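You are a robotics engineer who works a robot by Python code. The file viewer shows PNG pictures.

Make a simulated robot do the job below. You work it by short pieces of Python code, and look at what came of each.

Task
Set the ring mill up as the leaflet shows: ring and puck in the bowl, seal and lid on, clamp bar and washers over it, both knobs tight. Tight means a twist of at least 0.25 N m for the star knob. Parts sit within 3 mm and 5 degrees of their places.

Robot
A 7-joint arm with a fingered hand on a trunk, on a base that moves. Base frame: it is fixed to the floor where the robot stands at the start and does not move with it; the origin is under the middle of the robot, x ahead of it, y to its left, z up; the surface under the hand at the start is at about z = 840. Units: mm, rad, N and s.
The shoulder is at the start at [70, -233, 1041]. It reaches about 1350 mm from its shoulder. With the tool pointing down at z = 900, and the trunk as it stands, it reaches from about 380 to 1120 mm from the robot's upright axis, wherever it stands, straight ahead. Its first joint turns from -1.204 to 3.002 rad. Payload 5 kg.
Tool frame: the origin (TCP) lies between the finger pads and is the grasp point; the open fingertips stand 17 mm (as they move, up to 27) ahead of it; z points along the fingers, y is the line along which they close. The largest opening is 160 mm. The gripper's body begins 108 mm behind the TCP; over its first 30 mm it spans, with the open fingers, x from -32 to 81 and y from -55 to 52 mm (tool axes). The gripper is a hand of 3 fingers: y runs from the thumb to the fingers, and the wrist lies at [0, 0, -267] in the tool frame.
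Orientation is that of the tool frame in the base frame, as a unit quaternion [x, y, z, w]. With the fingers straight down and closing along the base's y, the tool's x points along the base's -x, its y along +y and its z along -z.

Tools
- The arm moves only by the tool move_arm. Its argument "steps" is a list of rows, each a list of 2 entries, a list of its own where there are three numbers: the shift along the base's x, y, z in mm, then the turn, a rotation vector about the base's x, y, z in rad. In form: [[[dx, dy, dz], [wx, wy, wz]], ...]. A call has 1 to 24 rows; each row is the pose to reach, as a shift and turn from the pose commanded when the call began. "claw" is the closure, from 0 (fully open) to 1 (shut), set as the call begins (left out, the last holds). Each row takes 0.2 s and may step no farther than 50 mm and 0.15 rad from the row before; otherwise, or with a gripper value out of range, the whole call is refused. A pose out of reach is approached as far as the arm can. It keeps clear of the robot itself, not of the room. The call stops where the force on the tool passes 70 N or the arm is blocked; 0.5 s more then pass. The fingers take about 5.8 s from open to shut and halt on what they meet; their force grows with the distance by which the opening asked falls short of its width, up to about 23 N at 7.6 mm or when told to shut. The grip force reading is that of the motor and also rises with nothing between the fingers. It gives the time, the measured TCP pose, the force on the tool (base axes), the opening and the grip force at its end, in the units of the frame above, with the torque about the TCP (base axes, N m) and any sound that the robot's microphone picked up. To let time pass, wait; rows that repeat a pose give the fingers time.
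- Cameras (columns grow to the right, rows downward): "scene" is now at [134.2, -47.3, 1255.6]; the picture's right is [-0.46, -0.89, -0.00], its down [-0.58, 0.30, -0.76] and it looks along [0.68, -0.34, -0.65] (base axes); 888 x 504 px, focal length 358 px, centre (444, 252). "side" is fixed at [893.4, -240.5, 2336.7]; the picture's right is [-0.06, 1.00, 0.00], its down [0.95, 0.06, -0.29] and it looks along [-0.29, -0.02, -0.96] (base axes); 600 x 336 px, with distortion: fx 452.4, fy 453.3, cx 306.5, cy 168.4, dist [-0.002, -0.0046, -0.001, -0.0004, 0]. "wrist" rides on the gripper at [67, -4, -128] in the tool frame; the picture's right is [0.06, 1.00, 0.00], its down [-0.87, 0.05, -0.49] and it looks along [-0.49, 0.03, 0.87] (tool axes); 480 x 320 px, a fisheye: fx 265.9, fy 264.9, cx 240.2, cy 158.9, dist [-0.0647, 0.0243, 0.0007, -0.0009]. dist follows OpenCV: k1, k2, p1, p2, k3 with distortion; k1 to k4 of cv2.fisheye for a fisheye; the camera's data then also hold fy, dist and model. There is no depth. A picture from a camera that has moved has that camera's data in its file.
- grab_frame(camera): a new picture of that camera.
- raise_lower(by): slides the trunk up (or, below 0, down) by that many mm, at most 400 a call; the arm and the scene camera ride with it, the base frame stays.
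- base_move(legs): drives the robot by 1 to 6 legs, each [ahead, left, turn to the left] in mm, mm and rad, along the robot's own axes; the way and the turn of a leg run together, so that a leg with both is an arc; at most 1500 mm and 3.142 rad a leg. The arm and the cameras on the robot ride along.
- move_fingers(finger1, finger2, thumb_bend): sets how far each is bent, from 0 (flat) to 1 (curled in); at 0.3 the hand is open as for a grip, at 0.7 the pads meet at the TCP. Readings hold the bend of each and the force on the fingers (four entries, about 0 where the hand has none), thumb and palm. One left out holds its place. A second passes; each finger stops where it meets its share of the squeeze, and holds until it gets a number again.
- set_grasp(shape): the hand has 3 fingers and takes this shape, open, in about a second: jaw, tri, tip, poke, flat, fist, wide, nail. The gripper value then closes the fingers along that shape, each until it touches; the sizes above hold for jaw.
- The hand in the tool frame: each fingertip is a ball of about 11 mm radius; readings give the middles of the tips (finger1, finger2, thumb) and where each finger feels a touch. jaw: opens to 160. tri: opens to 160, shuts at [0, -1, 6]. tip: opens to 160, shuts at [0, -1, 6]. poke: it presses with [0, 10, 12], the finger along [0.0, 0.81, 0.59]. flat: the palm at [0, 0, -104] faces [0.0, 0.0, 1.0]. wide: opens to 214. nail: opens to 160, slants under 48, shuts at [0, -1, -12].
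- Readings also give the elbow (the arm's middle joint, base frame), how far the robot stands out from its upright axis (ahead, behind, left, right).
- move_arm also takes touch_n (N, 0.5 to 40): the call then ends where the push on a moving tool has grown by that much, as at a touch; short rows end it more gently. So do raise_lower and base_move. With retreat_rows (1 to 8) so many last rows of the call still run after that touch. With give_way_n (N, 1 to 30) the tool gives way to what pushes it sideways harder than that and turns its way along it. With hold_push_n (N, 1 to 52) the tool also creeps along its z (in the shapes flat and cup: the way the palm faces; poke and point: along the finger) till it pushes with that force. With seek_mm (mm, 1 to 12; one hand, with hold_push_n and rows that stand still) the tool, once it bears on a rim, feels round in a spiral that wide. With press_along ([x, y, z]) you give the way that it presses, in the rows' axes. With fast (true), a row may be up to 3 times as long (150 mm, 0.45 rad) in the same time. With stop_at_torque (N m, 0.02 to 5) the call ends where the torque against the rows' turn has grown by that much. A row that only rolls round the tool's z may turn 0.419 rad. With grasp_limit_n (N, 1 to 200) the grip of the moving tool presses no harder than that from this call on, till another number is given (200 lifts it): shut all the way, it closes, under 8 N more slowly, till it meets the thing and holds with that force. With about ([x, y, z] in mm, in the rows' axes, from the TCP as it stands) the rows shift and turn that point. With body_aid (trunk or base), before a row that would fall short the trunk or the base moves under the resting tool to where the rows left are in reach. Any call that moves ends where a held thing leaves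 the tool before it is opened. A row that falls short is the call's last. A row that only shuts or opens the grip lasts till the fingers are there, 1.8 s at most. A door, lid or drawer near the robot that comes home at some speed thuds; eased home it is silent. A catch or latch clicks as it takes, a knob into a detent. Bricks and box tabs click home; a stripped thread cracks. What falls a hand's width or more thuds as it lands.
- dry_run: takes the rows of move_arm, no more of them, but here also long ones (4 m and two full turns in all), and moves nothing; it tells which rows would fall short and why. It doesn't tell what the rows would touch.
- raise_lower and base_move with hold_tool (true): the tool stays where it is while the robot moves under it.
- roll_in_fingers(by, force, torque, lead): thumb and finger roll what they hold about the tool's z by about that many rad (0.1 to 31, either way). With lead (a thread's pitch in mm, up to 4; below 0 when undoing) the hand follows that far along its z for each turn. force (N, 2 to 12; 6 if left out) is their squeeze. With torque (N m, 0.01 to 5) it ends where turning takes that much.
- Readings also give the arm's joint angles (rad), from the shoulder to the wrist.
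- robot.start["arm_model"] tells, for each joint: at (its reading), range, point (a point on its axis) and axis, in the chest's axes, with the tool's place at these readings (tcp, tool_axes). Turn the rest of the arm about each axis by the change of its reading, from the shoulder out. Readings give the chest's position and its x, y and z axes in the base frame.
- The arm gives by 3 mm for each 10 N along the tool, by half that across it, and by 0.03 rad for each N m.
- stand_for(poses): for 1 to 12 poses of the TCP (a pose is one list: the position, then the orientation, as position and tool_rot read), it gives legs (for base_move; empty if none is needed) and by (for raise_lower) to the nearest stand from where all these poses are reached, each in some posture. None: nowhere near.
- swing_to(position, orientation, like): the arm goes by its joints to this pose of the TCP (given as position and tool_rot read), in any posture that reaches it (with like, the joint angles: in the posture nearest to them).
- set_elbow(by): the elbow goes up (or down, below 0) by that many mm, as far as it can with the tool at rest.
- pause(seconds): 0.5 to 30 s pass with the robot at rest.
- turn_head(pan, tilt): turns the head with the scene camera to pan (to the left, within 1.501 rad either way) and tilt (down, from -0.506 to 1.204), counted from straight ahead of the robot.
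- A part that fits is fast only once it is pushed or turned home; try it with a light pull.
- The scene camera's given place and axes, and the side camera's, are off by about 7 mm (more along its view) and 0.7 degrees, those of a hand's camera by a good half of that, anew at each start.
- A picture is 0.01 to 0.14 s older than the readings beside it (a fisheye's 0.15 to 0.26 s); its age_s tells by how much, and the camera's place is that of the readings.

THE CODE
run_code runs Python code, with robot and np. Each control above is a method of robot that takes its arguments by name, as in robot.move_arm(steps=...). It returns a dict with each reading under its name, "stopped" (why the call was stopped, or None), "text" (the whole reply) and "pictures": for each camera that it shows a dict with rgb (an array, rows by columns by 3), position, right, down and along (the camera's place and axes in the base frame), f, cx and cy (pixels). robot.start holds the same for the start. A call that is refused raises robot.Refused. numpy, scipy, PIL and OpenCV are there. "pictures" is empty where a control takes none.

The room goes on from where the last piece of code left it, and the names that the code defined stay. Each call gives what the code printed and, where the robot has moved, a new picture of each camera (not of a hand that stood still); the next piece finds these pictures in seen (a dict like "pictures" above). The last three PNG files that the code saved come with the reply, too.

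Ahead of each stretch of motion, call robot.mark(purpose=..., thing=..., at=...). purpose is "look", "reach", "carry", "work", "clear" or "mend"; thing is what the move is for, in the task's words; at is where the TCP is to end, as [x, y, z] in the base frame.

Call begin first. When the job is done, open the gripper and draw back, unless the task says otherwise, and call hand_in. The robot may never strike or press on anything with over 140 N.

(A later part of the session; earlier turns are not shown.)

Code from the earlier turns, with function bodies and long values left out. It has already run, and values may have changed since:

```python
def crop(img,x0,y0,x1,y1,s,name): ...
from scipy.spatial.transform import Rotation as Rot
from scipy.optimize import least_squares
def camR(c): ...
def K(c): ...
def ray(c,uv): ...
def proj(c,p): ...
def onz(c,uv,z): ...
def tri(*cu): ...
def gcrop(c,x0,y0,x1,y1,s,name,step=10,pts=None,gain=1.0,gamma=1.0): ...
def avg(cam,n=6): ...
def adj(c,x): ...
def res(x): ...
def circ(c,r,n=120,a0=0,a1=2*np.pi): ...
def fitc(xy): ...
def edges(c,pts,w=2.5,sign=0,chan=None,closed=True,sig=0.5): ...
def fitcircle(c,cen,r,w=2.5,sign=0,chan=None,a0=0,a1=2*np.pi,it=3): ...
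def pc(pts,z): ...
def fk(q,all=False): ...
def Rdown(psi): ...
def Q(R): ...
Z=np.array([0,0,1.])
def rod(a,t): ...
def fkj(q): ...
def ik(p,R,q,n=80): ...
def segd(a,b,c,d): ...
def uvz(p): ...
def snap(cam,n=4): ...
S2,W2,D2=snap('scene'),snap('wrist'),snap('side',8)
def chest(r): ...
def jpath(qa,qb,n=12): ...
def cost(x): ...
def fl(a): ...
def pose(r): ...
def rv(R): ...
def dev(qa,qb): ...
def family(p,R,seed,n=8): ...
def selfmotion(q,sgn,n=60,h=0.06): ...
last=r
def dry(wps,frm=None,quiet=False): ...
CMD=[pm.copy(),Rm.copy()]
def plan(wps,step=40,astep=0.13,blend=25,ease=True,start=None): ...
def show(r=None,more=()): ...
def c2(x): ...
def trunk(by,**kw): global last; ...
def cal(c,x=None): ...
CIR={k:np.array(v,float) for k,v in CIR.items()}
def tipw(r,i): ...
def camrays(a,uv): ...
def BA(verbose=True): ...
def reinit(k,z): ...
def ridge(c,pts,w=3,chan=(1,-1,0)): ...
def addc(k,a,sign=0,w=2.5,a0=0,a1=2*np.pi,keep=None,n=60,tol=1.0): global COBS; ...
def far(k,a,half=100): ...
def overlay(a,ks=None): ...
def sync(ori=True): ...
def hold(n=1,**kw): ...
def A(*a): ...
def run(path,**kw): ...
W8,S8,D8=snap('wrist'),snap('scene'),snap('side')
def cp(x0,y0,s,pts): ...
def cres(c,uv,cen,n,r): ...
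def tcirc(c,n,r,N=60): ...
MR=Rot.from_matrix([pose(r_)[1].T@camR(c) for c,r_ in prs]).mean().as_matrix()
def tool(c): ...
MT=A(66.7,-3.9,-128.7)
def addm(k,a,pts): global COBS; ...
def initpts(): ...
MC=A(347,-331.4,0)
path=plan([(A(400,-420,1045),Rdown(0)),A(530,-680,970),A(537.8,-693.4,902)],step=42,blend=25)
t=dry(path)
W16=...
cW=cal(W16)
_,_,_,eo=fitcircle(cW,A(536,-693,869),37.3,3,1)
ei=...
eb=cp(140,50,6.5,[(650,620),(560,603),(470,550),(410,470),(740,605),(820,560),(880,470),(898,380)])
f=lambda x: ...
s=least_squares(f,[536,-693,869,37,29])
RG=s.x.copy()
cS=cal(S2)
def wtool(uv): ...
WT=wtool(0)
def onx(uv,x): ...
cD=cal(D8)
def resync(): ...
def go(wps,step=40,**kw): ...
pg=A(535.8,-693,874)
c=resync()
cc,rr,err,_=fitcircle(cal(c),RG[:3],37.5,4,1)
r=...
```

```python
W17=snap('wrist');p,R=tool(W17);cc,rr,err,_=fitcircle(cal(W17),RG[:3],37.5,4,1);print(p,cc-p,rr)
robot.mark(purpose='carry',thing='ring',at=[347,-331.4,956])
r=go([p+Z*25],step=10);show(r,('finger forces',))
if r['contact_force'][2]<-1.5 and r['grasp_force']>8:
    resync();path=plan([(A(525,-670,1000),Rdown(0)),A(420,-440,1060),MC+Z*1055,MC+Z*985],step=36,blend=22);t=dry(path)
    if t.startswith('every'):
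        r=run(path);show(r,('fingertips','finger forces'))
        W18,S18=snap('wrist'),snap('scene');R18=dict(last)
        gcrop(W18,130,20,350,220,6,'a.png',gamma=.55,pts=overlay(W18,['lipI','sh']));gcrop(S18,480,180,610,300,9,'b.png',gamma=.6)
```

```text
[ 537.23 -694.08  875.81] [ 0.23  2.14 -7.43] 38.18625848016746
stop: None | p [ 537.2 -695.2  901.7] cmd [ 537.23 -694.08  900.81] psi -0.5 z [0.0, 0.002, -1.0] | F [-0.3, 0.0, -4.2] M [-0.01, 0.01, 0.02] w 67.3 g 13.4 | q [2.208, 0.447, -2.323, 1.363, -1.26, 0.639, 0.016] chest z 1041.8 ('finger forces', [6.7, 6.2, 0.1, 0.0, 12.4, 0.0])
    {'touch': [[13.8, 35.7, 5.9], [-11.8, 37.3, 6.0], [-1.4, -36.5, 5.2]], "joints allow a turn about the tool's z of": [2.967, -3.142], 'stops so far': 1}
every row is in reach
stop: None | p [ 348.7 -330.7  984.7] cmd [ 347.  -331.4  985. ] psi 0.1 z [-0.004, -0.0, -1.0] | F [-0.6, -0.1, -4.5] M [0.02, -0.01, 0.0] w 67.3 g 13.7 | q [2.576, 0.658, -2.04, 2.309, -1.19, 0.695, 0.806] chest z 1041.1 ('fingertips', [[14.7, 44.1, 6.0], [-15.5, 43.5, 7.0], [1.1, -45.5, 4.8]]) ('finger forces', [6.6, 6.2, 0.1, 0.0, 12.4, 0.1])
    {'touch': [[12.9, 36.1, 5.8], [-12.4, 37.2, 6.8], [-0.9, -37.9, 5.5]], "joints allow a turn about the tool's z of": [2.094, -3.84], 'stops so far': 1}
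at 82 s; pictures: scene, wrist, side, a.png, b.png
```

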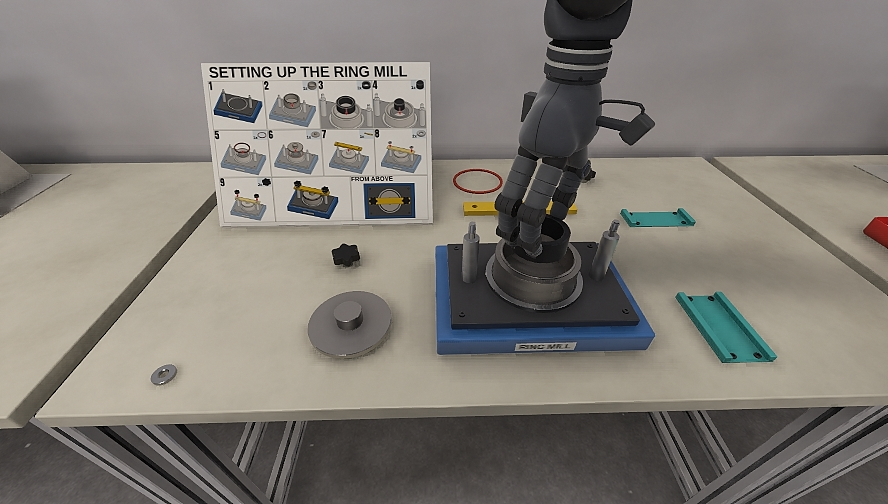

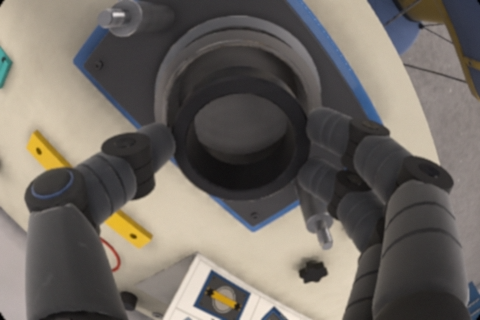

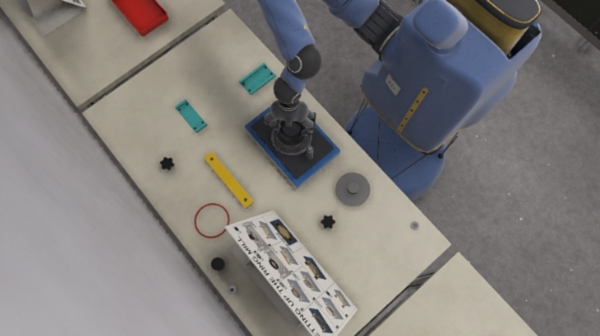

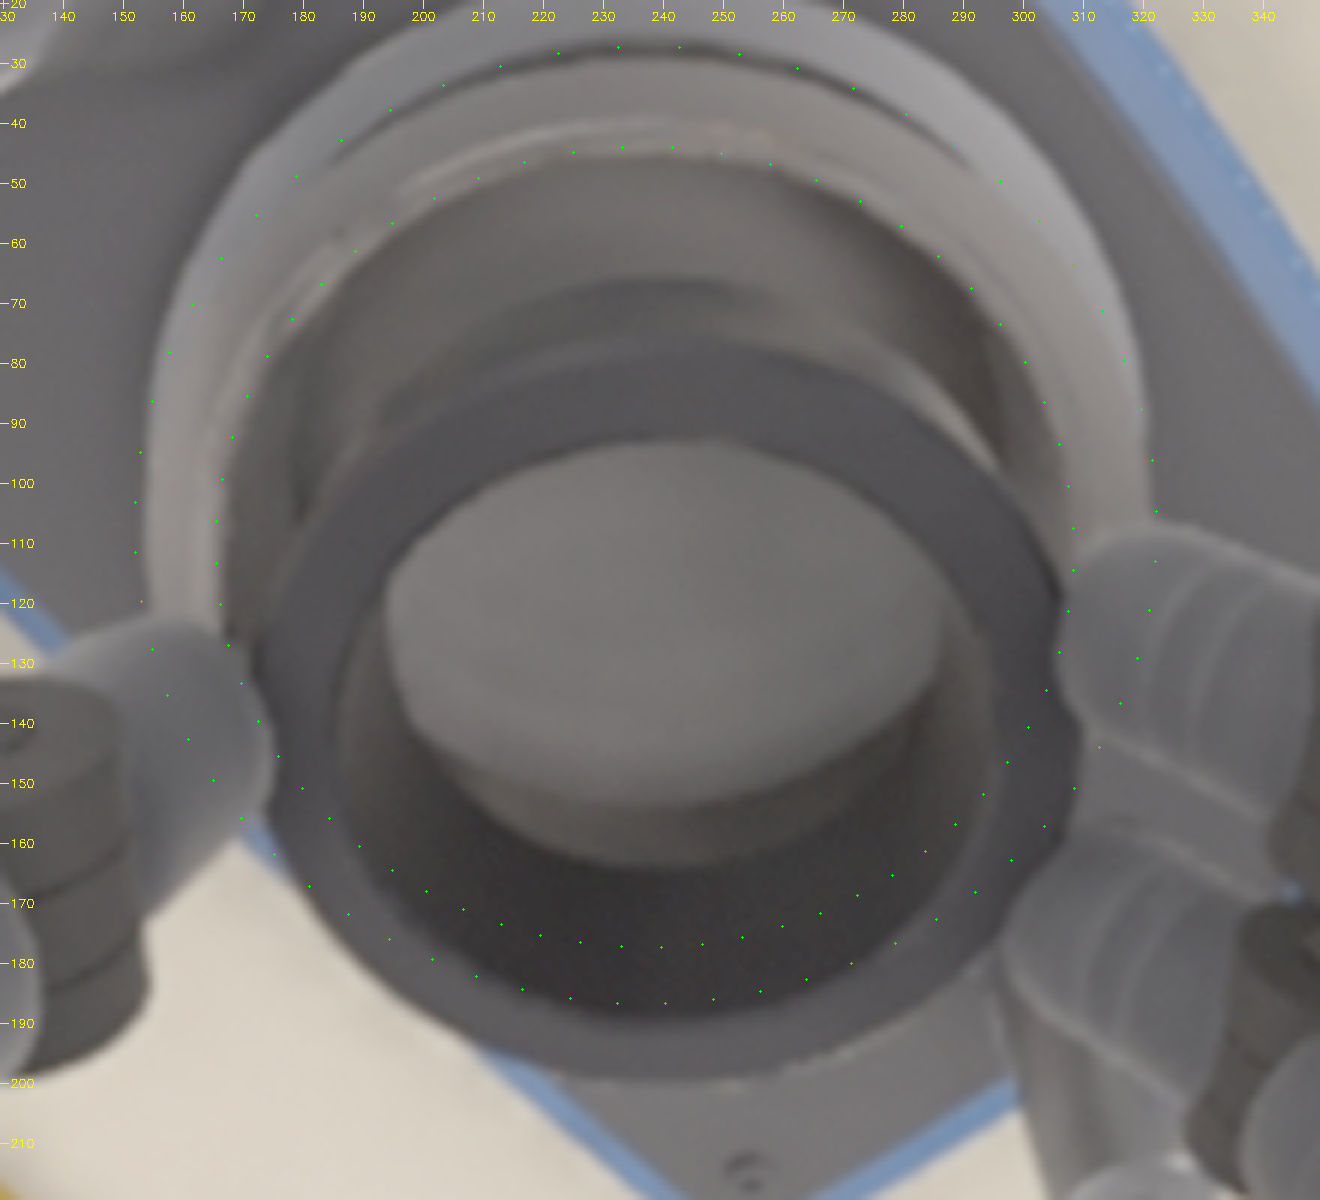

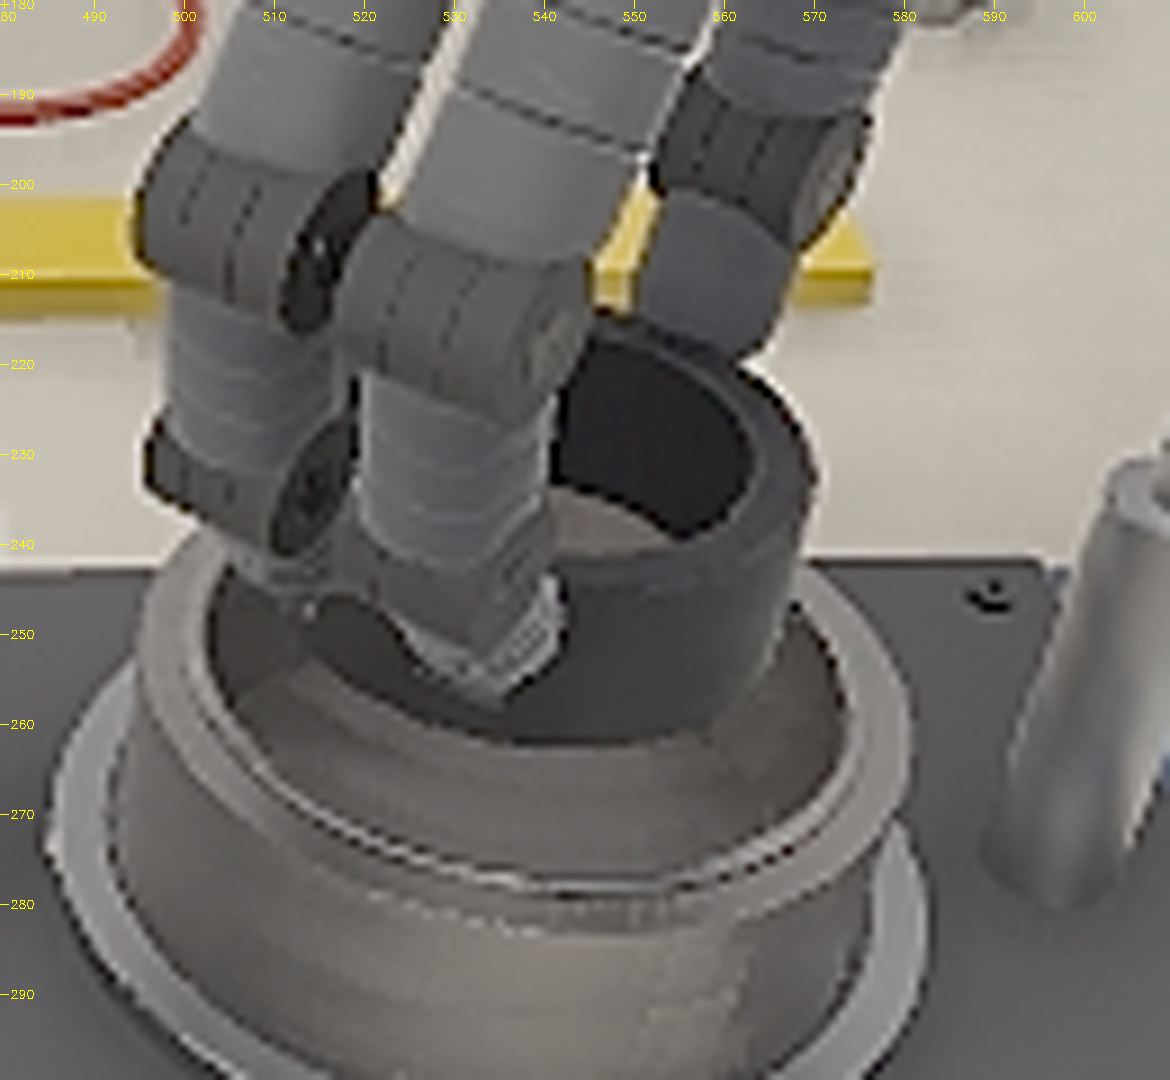

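```python
cW=cal(W18);p,R=tool(W18)
eo=cp(130,20,6,[(670,1083),(480,1048),(350,950),(272,820),(830,1056),(990,945),(1075,800),(1058,590),(980,455),(870,372),(730,340),(560,355),(420,425),(300,560)])
ei=cp(130,20,6,[(670,441),(560,458),(460,505),(390,578),(780,455),(880,515),(993,740),(660,1020),(520,995),(410,915),(800,995),(920,915),(336,740)])
eb=cp(130,20,6,[(660,868),(570,852),(490,808),(410,715),(387,620),(760,852),(850,800),(940,640)])
def f(x):
    n=A(x[3],x[4],1);n/=np.linalg.norm(n);return np.r_[cres(cW,eo,x[:3],n,37.4),cres(cW,ei,x[:3],n,29),cres(cW,eb,x[:3]-n*29,n,29)]
s=least_squares(f,np.r_[p-Z*6,0,0]);print(s.x[:3]-p,np.round(s.x[3:],3),abs(s.fun).max())
com=s.x[:3]-14.5*A(s.x[3],s.x[4],1)
cb,rb,err,_=fitcircle(cW,CIR['lipI'][:3],48.6,3,1,a0=np.radians(90),a1=np.radians(275));print(cb,rb,err)
tp=(cb+MC)/2-(com-p);tp[2]=957.3;print(tp)
robot.mark(purpose='carry',thing='ring',at=fl(tp))
r=go([(tp+Z*16,Rdown(0)),tp],step=5,blend=3,touch_n=2.5);show(r);resync();print(CMD[0]-tp)
```

```text
[-0.68  2.28 -6.18] [0.01 0.01] 0.9660839639736452
[ 347.32 -331.11  936.47] 48.79885149891308 0.21004046064982163
[ 347.99 -333.32  957.3 ]
stop: None | p [ 348.6 -333.9  958. ] cmd [ 347.99 -333.32  957.3 ] psi 0.1 z [-0.004, -0.0, -1.0] | F [-0.1, -0.1, -5.1] M [-0.02, 0.02, 0.04] w 67.3 g 14.4 | q [2.534, 0.663, -2.047, 2.334, -1.178, 0.641, 0.824] chest z 1041.1
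    {'touch': [[11.9, 35.9, 6.5], [-11.7, 37.2, 6.8], [-1.2, -36.7, 5.8]], "joints allow a turn about the tool's z of": [2.094, -3.84], 'stops so far': 1}
[ 0.42  1.16 -0.5 ]
at 84 s; pictures: scene, wrist, side
```

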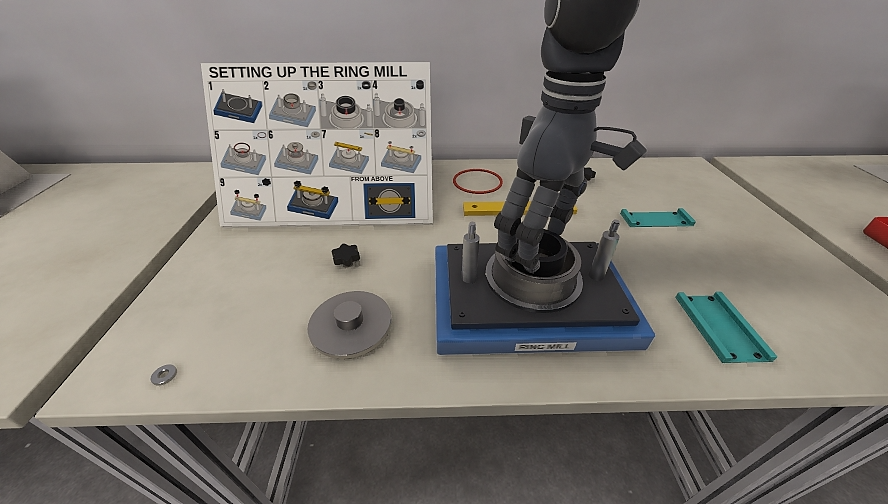

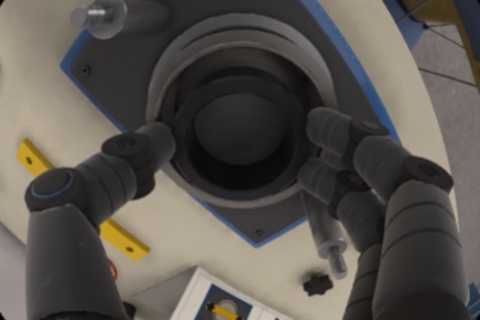

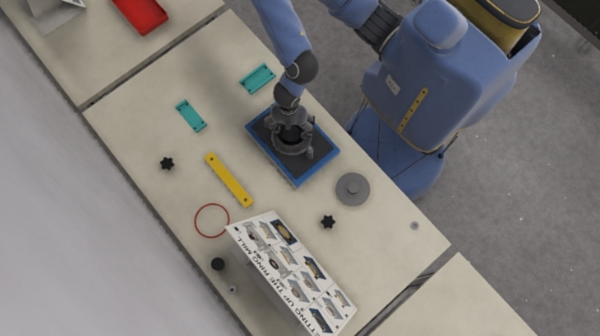

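```python
def resync():
    c=snap('wrist',1);p,R=tool(c);p2,R2=pose(last)
    CMD[0]=(p+p2)/2 if np.linalg.norm(p-p2)<3.5 else p;CMD[1]=Rot.from_matrix([R,R2]).mean().as_matrix();return c
offr=R.T@(com-p)
c=snap('wrist');pp,RR=tool(c);cb,rb,err,_=fitcircle(cal(c),CIR['lipI'][:3],48.8,3,1,a0=np.radians(105),a1=np.radians(260));d=(pp+RR@offr-cb)[:2];print(d,rb)
if np.linalg.norm(d)<1.5:
    robot.mark(purpose='clear',thing='ring',at=fl(tp))
    r=hold(1,claw=0.48);show(r,('fingertips',))
    W19,S19=snap('wrist',6),snap('scene')
    gcrop(W19,130,20,350,220,6,'a.png',gamma=.45,pts=np.r_[overlay(W19,['lipI']),proj(cal(W19),circ(MC+Z*928,37.4))])
```

```text
[ 1.18 -0.62] 49.73505192844924
stop: None | p [ 347.8 -333.1  958.6] cmd [ 348.41 -332.15  956.8 ] psi 0.1 z [-0.002, -0.0, -1.0] | F [-0.2, -0.4, 0.7] M [0.01, 0.0, 0.03] w 82.7 g 0.1 | q [2.534, 0.665, -2.047, 2.332, -1.18, 0.641, 0.822] chest z 1041.1 ('fingertips', [[14.6, 52.2, 6.8], [-15.3, 51.4, 7.0], [-0.5, -51.8, 4.8]])
    {'mean force': [-0.14, -0.12, -1.35], "joints allow a turn about the tool's z of": [2.094, -3.84], 'stops so far': 1}
at 85 s; pictures: scene, wrist, side, a.png
```

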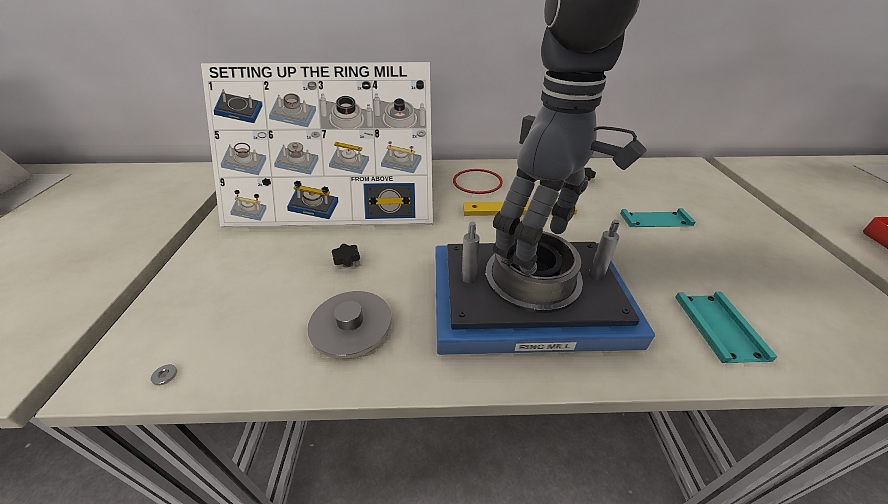

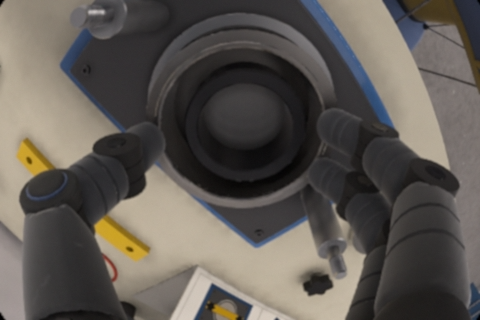

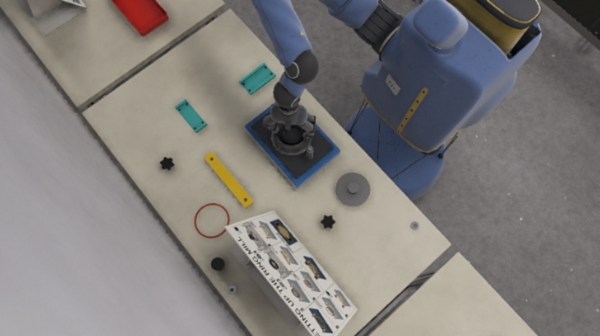

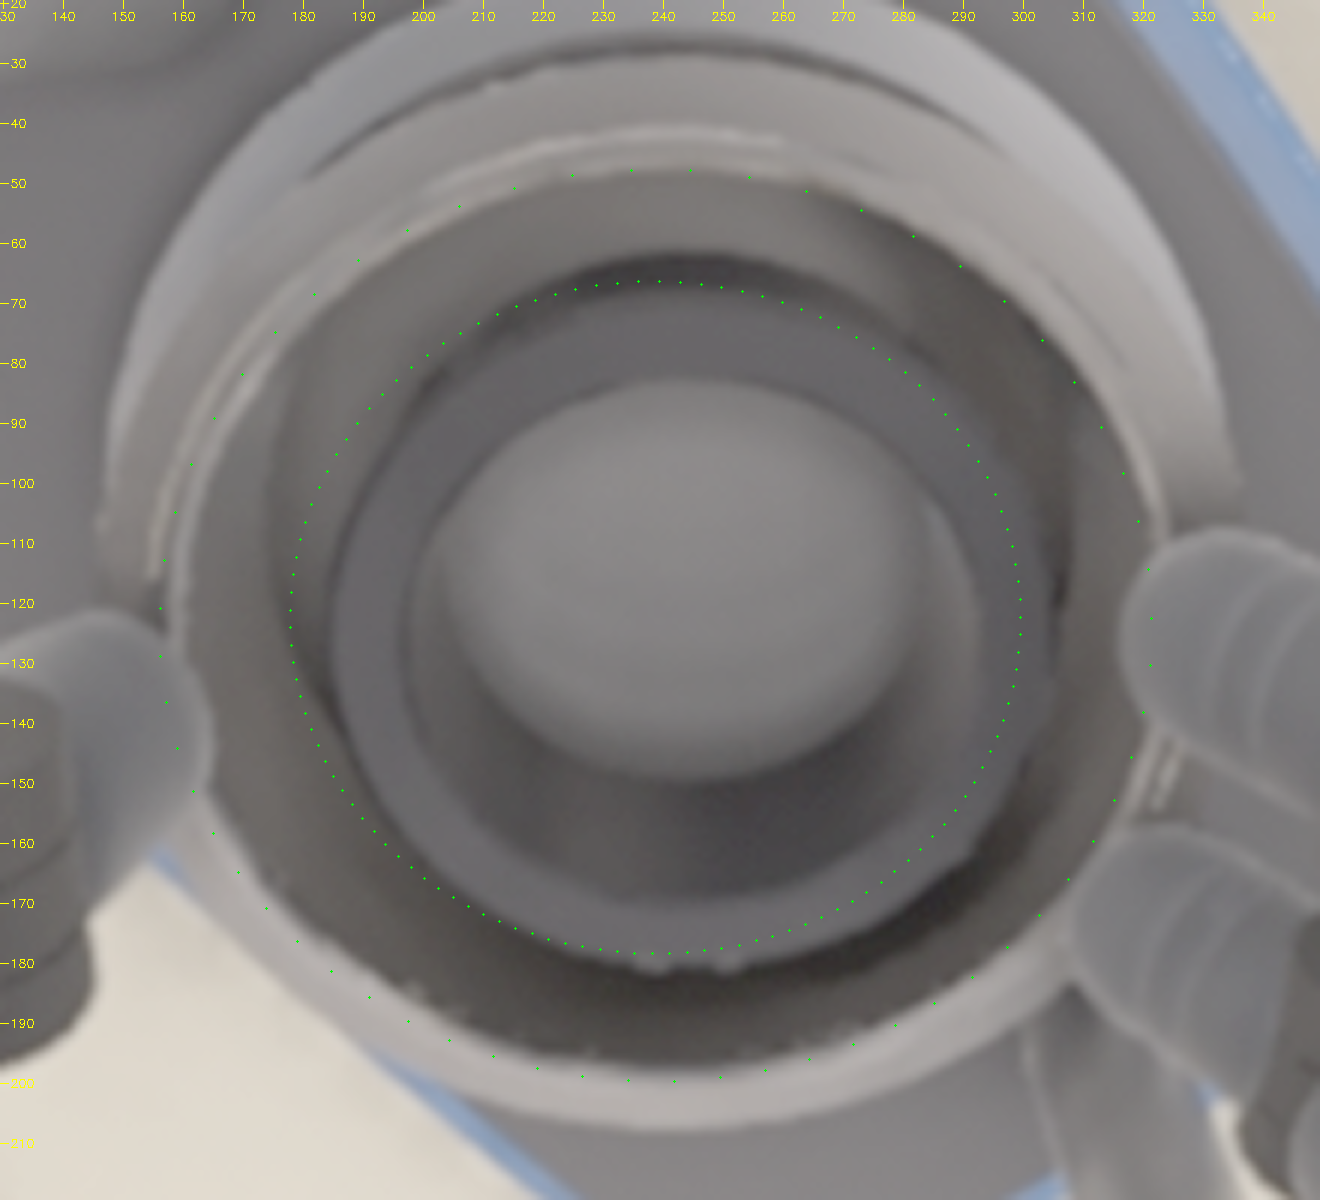

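```python
cW=cal(W19)
li=cp(130,20,6,[(680,170),(520,196),(380,272),(260,395),(195,530),(186,620),(830,194),(980,272),(1100,400),(1152,525),(1140,750),(1095,845),(980,965),(830,1045),(670,1071),(510,1046),(360,970),(235,835)])
ro=cp(130,20,6,[(690,288),(560,315),(440,390),(360,510),(333,640),(365,780),(450,895),(570,955),(690,967),(820,945),(930,885),(1020,775),(1054,640),(1025,505),(940,385),(820,312)])
ri=cp(130,20,6,[(690,379),(580,403),(480,472),(420,570),(408,650),(800,403),(900,475),(962,565),(978,640),(950,760),(880,840),(780,890),(690,902),(590,885),(490,825),(430,740)])
def f(x):return np.r_[cres(cW,ro,x[:3],Z,37.4),cres(cW,ri,x[:3],Z,x[3])]
s=least_squares(f,[349,-328,928,29]);print('ring',s.x,abs(s.fun).max())
print('ring at 928',fitc(onz(cW,ro,928)),fitc(onz(cW,ri,928)))
print('lip',fitc(onz(cW,li,936.5)))
print('seat',fitcircle(cW,CIR['seatO'][:3]+A(0,1.5,0),70,3,-1,a0=np.radians(115),a1=np.radians(250))[:3])
gcrop(S19,490,220,590,300,13,'a.png',gamma=.5,pts=np.r_[overlay(S19,['lipI']),proj(cal(S19),circ(MC+Z*928,29,40))])
```

```text
ring [ 348.   -327.51  929.01   28.82] 0.9145705820881531
ring at 928 (array([ 348.38, -327.53,   37.61]), np.float64(0.325458641747165)) (array([ 348.38, -327.4 ,   29.04]), np.float64(0.12493368433524665))
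lip (array([ 346.19, -329.64,   48.15]), np.float64(0.18727621395788674))
seat (array([ 345.93, -330.1 ,  896.19]), np.float64(69.45270939083863), np.float64(0.09100309168869103))
at 85 s; pictures: a.png
```

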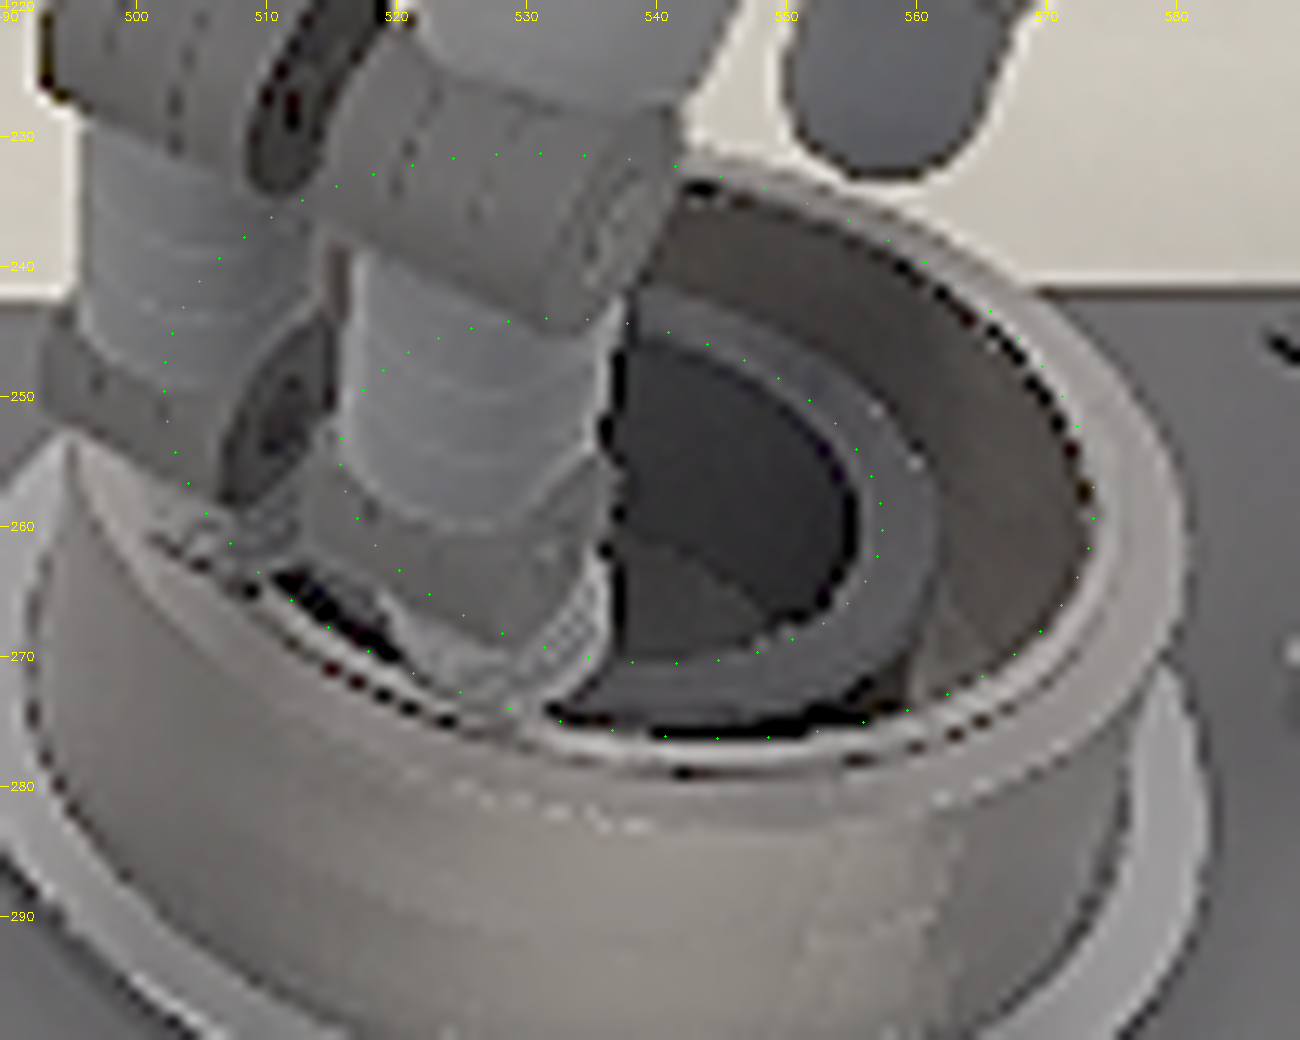

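```python
MC=A(346.8,-331.0,0)
rc=MC+A(2.0,2.2,0);Rn=Rdown(27)
tpn=rc-Rn@A(-0.2,51.8,0)
robot.mark(purpose='work',thing='ring',at=fl(tpn+Z*932))
r=go([(pose(last)[0]+Z*10,Rdown(1)),(tpn+Z*968,Rn),tpn+Z*954],step=16,astep=.12,blend=4);show(r)
resync();print(CMD[0]-tpn)
r=run(plan([(tpn+Z*948,Rn),tpn+Z*932],step=4,blend=1),touch_n=2);show(r,('fingertips',))
W20=snap('wrist',6);resync()
gcrop(W20,190,20,420,230,6,'a.png',gamma=.45,pts=np.r_[overlay(W20,['lipI']),proj(cal(W20),circ(MC+Z*928.5,37.4))])
```

```text
stop: None | p [ 373.  -376.2  953.4] cmd [ 372.14 -375.04  954.  ] psi 26.6 z [-0.002, 0.001, -1.0] | F [0.8, 0.0, -0.4] M [0.03, 0.02, -0.06] w 82.8 g 0.0 | q [2.522, 0.648, -2.119, 2.239, -1.183, 0.62, 0.253] chest z 1041.3
    {"joints allow a turn about the tool's z of": [2.793, -3.316], 'stops so far': 1}
[  0.55  -0.55 954.49]
stop: None | p [ 371.5 -375.3  932.1] cmd [ 372.14 -375.04  932.  ] psi 27.0 z [0.004, -0.001, -1.0] | F [-0.4, -0.5, -0.1] M [-0.01, 0.03, 0.02] w 82.8 g 0.1 | q [2.498, 0.651, -2.133, 2.264, -1.159, 0.571, 0.265] chest z 1041.3 ('fingertips', [[14.6, 52.2, 6.8], [-15.3, 51.4, 7.0], [0.2, -53.4, 4.5]])
    {"joints allow a turn about the tool's z of": [2.618, -3.316], 'stops so far': 1}
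at 89 s; pictures: scene, wrist, side, a.png
```

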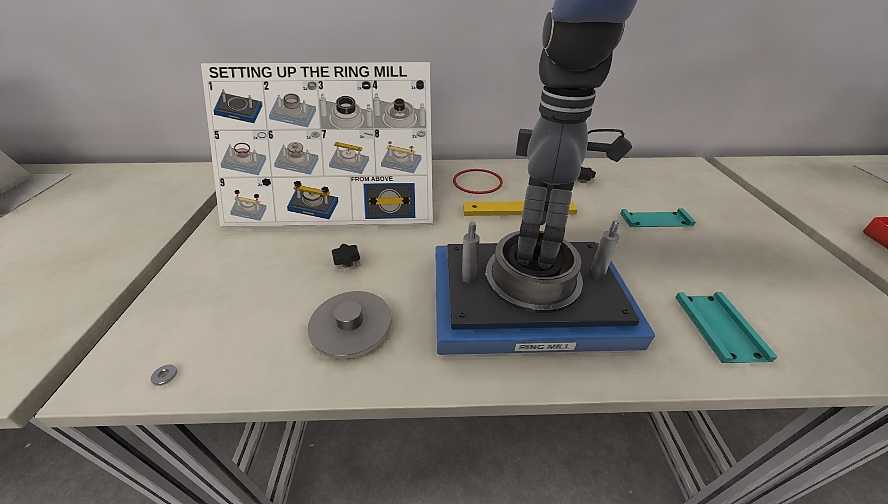

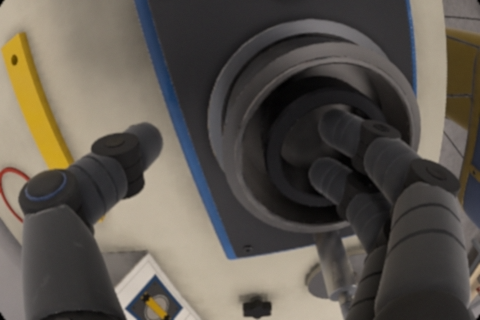

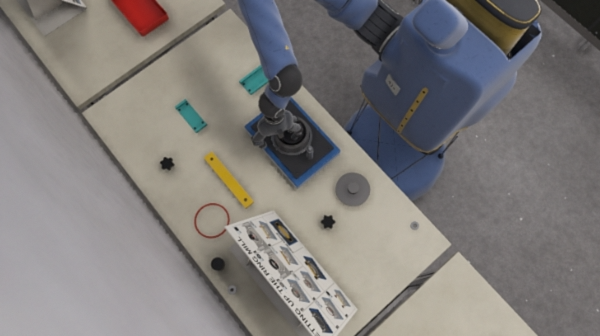

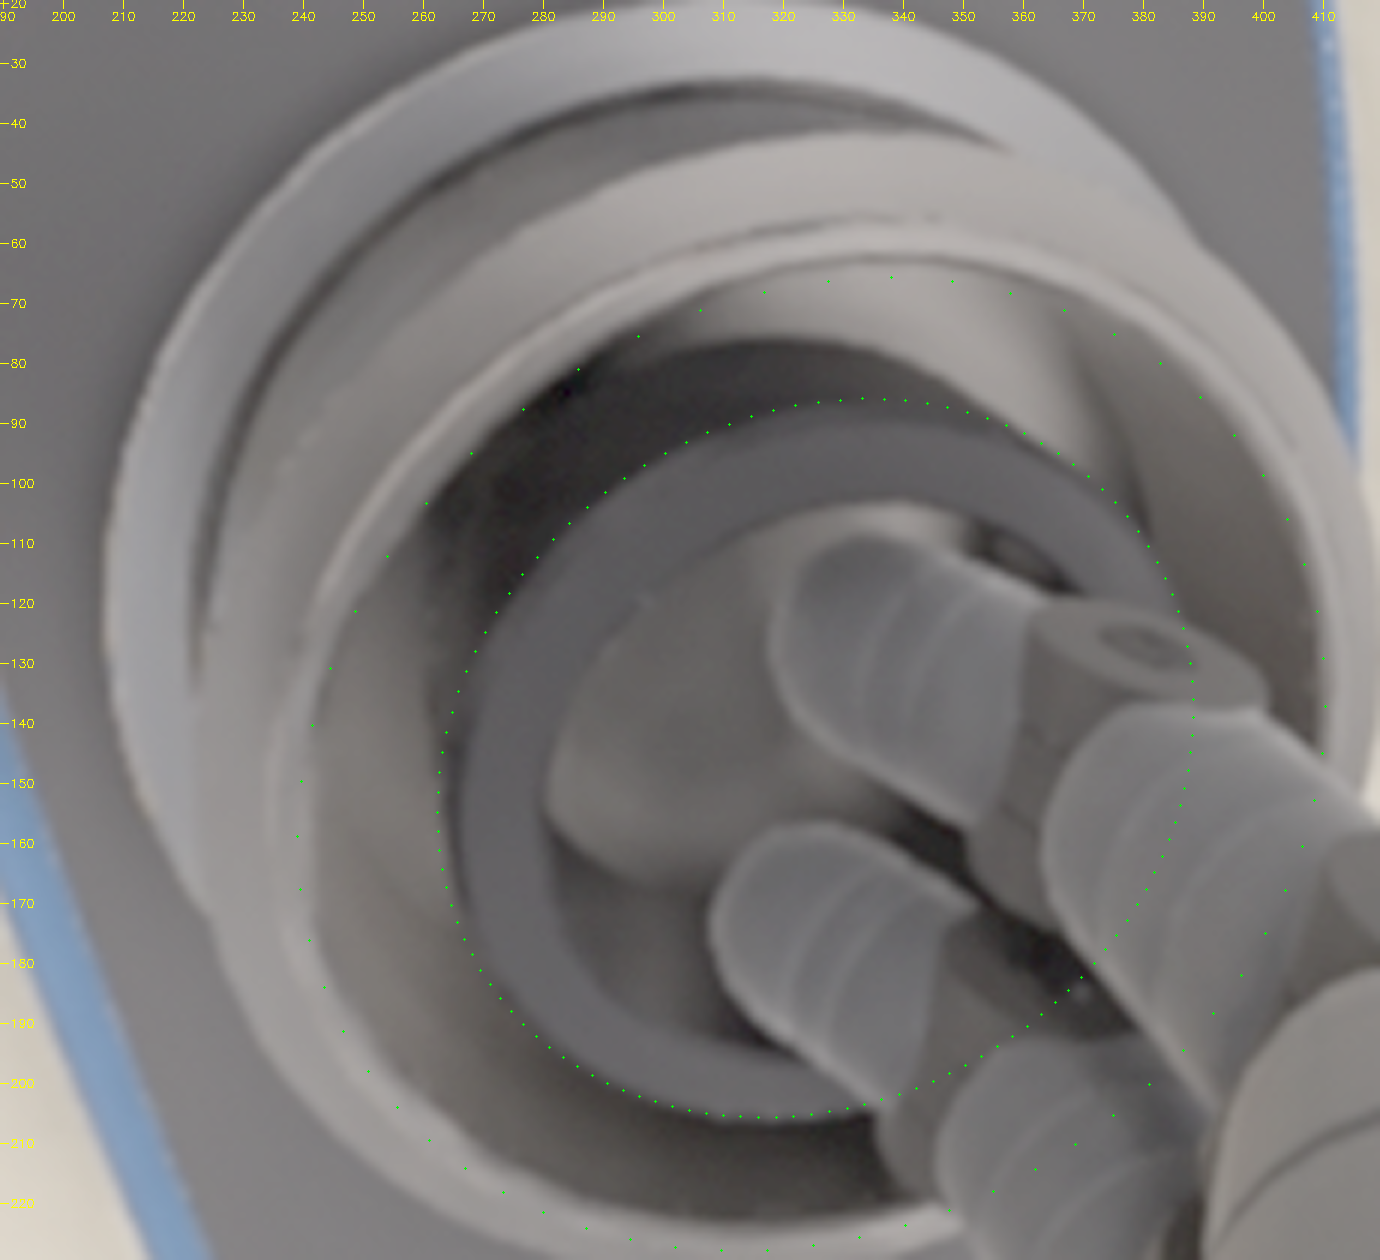

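```python
def fixfit(c,e,z,r,c0):
    P_=onz(c,e,z)[:,:2];s=least_squares(lambda x:np.linalg.norm(P_-x,axis=1)-r,c0[:2],loss='soft_l1',f_scale=.3);return A(*s.x,z),np.median(abs(s.fun))
cW=cal(W20);p,R=tool(W20)
li=cp(190,20,6,[(890,257),(740,284),(600,350),(470,462),(370,580),(315,720),(312,850),(1040,280),(1170,345),(1280,470),(1325,650),(770,1222),(640,1205),(510,1148),(400,1055),(900,1208)])
ro=cp(190,20,6,[(870,415),(740,440),(620,510),(520,630),(462,800),(480,940),(560,1055),(660,1110),(770,1124),(860,1112),(1000,432),(1100,485),(1175,590)])
lc,_=fitc(onz(cW,li,936.5));rcn,_=fitc(onz(cW,ro,928.5));print(lc,rcn)
f1=p+R@A(15,51.8,6.9);d=(lc-rcn)[:2];dn=d/np.linalg.norm(d)
a=rcn[:2]+dn*17.3-f1[:2];b=lc[:2]+dn*(28.9-10.7+0.5)-f1[:2];print(d,a,b,'f2',np.linalg.norm((p+R@A(-15,51.8,6.9))[:2]+a-rcn[:2]))
c0=CMD[0].copy()
robot.mark(purpose='work',thing='ring',at=fl(c0+A(*b,0)))
r=run([(c0+A(*v,0),CMD[1]) for v in(a/2,a,(2*a+b)/3,(a+2*b)/3,b)]);show(r,('finger forces',))
W21=snap('wrist',6);cW=cal(W21)
l2=fitcircle(cW,A(lc[0],lc[1],936.5),lc[2],3,1,a0=np.radians(170),a1=np.radians(385));r2=fitcircle(cW,A(lc[0],lc[1],928.5),rcn[2],4,-1,a0=np.radians(200),a1=np.radians(385))
print(l2[:3],r2[:3],fixfit(cW,l2[3],936.5,lc[2],lc),fixfit(cW,r2[3],928.5,rcn[2],lc),tool(W21)[0]-p)
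gcrop(W21,190,20,420,240,6,'a.png',gamma=.45,pts=np.r_[proj(cW,circ(l2[0],l2[1])),proj(cW,circ(l2[0]-Z*8,rcn[2]))])
```

```text
[ 344.13 -332.37   47.85] [ 346.87 -328.95   37.32]
[-2.74 -3.42] [ 1.71 -6.26] [ -1.9  -10.77] f2 15.898499931177598
stop: None | p [ 370.7 -385.3  932.4] cmd [ 369.44 -386.16  931.6 ] psi 27.0 z [0.006, 0.001, -1.0] | F [1.2, 0.9, 0.2] M [0.02, 0.0, -0.11] w 83.3 g 0.1 | q [2.498, 0.663, -2.143, 2.251, -1.169, 0.571, 0.239] chest z 1041.3 ('finger forces', [1.5, 0.1, 0.0, 0.0, 0.0, 0.0])
    {'touch': [[24.0, 50.2, 6.0], None, None], "joints allow a turn about the tool's z of": [2.793, -3.142], 'stops so far': 1}
(array([ 345.28, -333.24,  936.5 ]), np.float64(48.650390440751195), np.float64(0.21722201180880063)) (array([ 344.73, -329.31,  928.5 ]), np.float64(38.79406715833164), np.float64(0.2814910409108933)) (array([ 345.5 , -334.18,  936.5 ]), np.float64(0.4649896306155803)) (array([ 345.65, -331.13,  928.5 ]), np.float64(0.6396936190572688)) [ -0.81 -10.69   0.38]
at 90 s; pictures: scene, wrist, side, a.png
```

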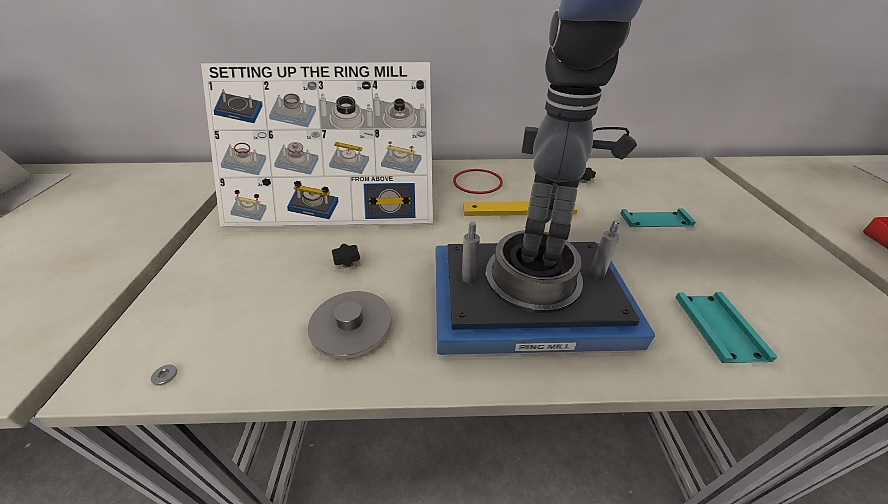

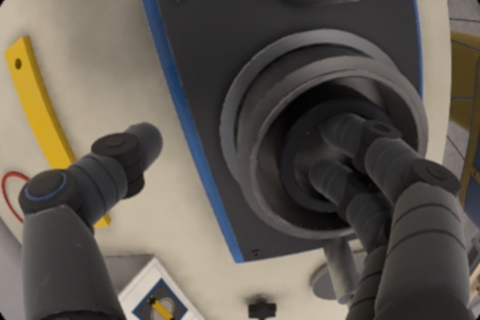

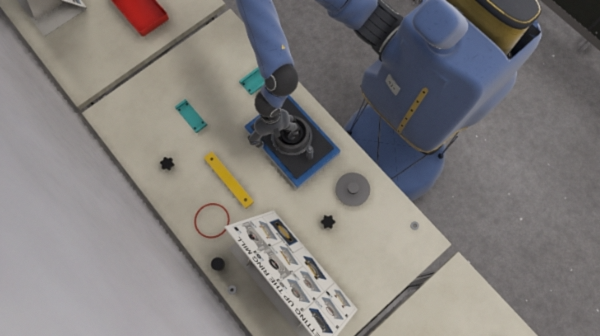

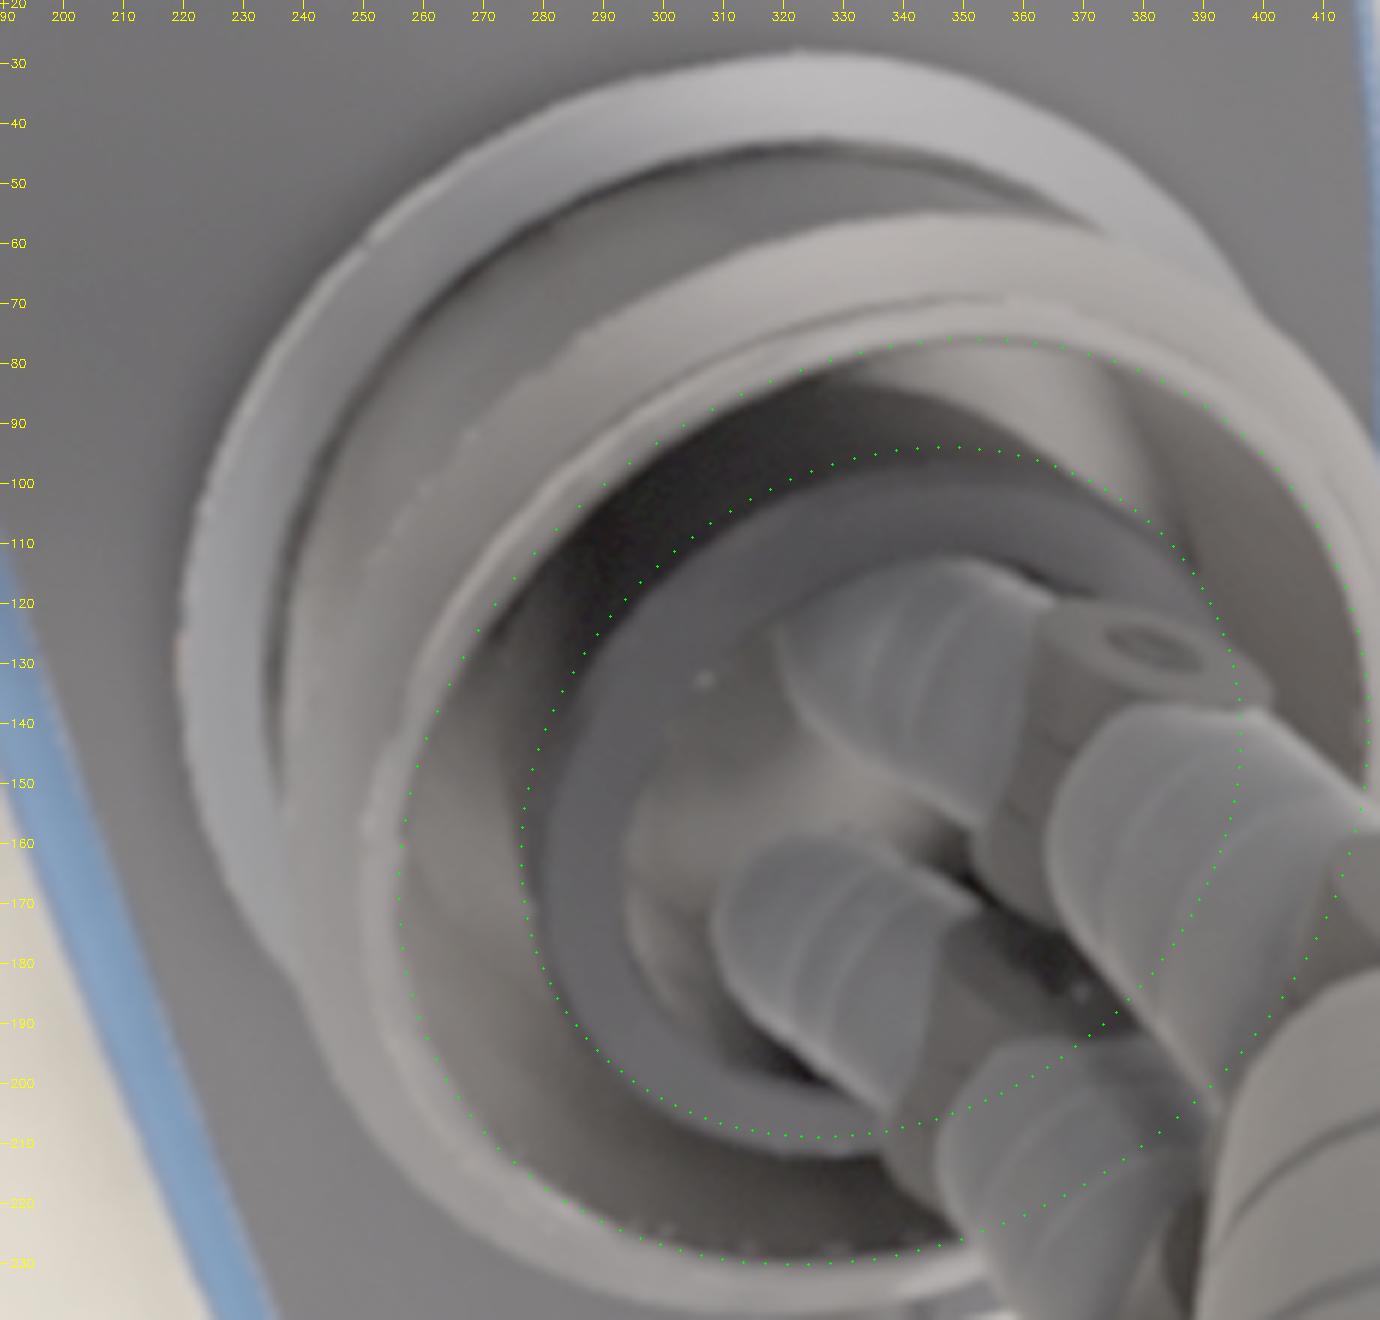

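```python
li=cp(190,20,6,[(1000,337),(860,355),(720,413),(580,525),(470,660),(410,800),(400,920),(1140,372),(1260,465),(1335,570),(1368,720),(800,1262),(670,1245),(540,1185),(440,1070),(920,1248)])
ro=cp(190,20,6,[(960,476),(840,497),(720,560),(610,680),(545,830),(548,970),(610,1080),(700,1138),(800,1156),(880,1150),(1060,494),(1150,545)])
lc,e1=fitc(onz(cW,li,936.5));rcn,e2=fitc(onz(cW,ro,928.5));print(lc,rcn,e1,e2)
d=(lc-rcn)[:2];print(d);c0=CMD[0].copy()
if np.linalg.norm(d)<4.5:
    r=run([(c0+A(*d,0)*k,CMD[1]) for k in(.35,.7,.95)]);show(r,('finger forces',))
W22=snap('wrist',6);cW=cal(W22);S22=snap('scene')
l2=fitcircle(cW,A(lc[0],lc[1],936.5),lc[2],3,1,a0=np.radians(170),a1=np.radians(385));print(l2[:3])
gcrop(W22,190,20,420,245,6,'a.png',gamma=.45,pts=np.r_[proj(cW,circ(l2[0],l2[1])),proj(cW,circ(l2[0]-Z*8,37.3))])
```

```text
[ 345.35 -333.3    48.37] [ 346.88 -330.31   37.45] 0.2616807538047752 0.2307165292412563
[-1.53 -2.98]
stop: None | p [ 368.4 -388.2  931.9] cmd [ 367.99 -389.    931.6 ] psi 27.0 z [0.004, 0.001, -1.0] | F [0.7, 0.3, 0.4] M [0.05, 0.05, -0.07] w 83.6 g 0.0 | q [2.498, 0.668, -2.145, 2.25, -1.173, 0.571, 0.232] chest z 1041.3 ('finger forces', [1.4, 0.1, 0.1, 0.0, 0.0, 0.0])
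    {'touch': [[23.8, 50.6, 6.3], None, None], "joints allow a turn about the tool's z of": [2.793, -3.142], 'stops so far': 1}
(array([ 345.77, -331.56,  936.5 ]), np.float64(48.89015922778936), np.float64(0.17165372926282174))
at 91 s; pictures: scene, wrist, side, a.png
```

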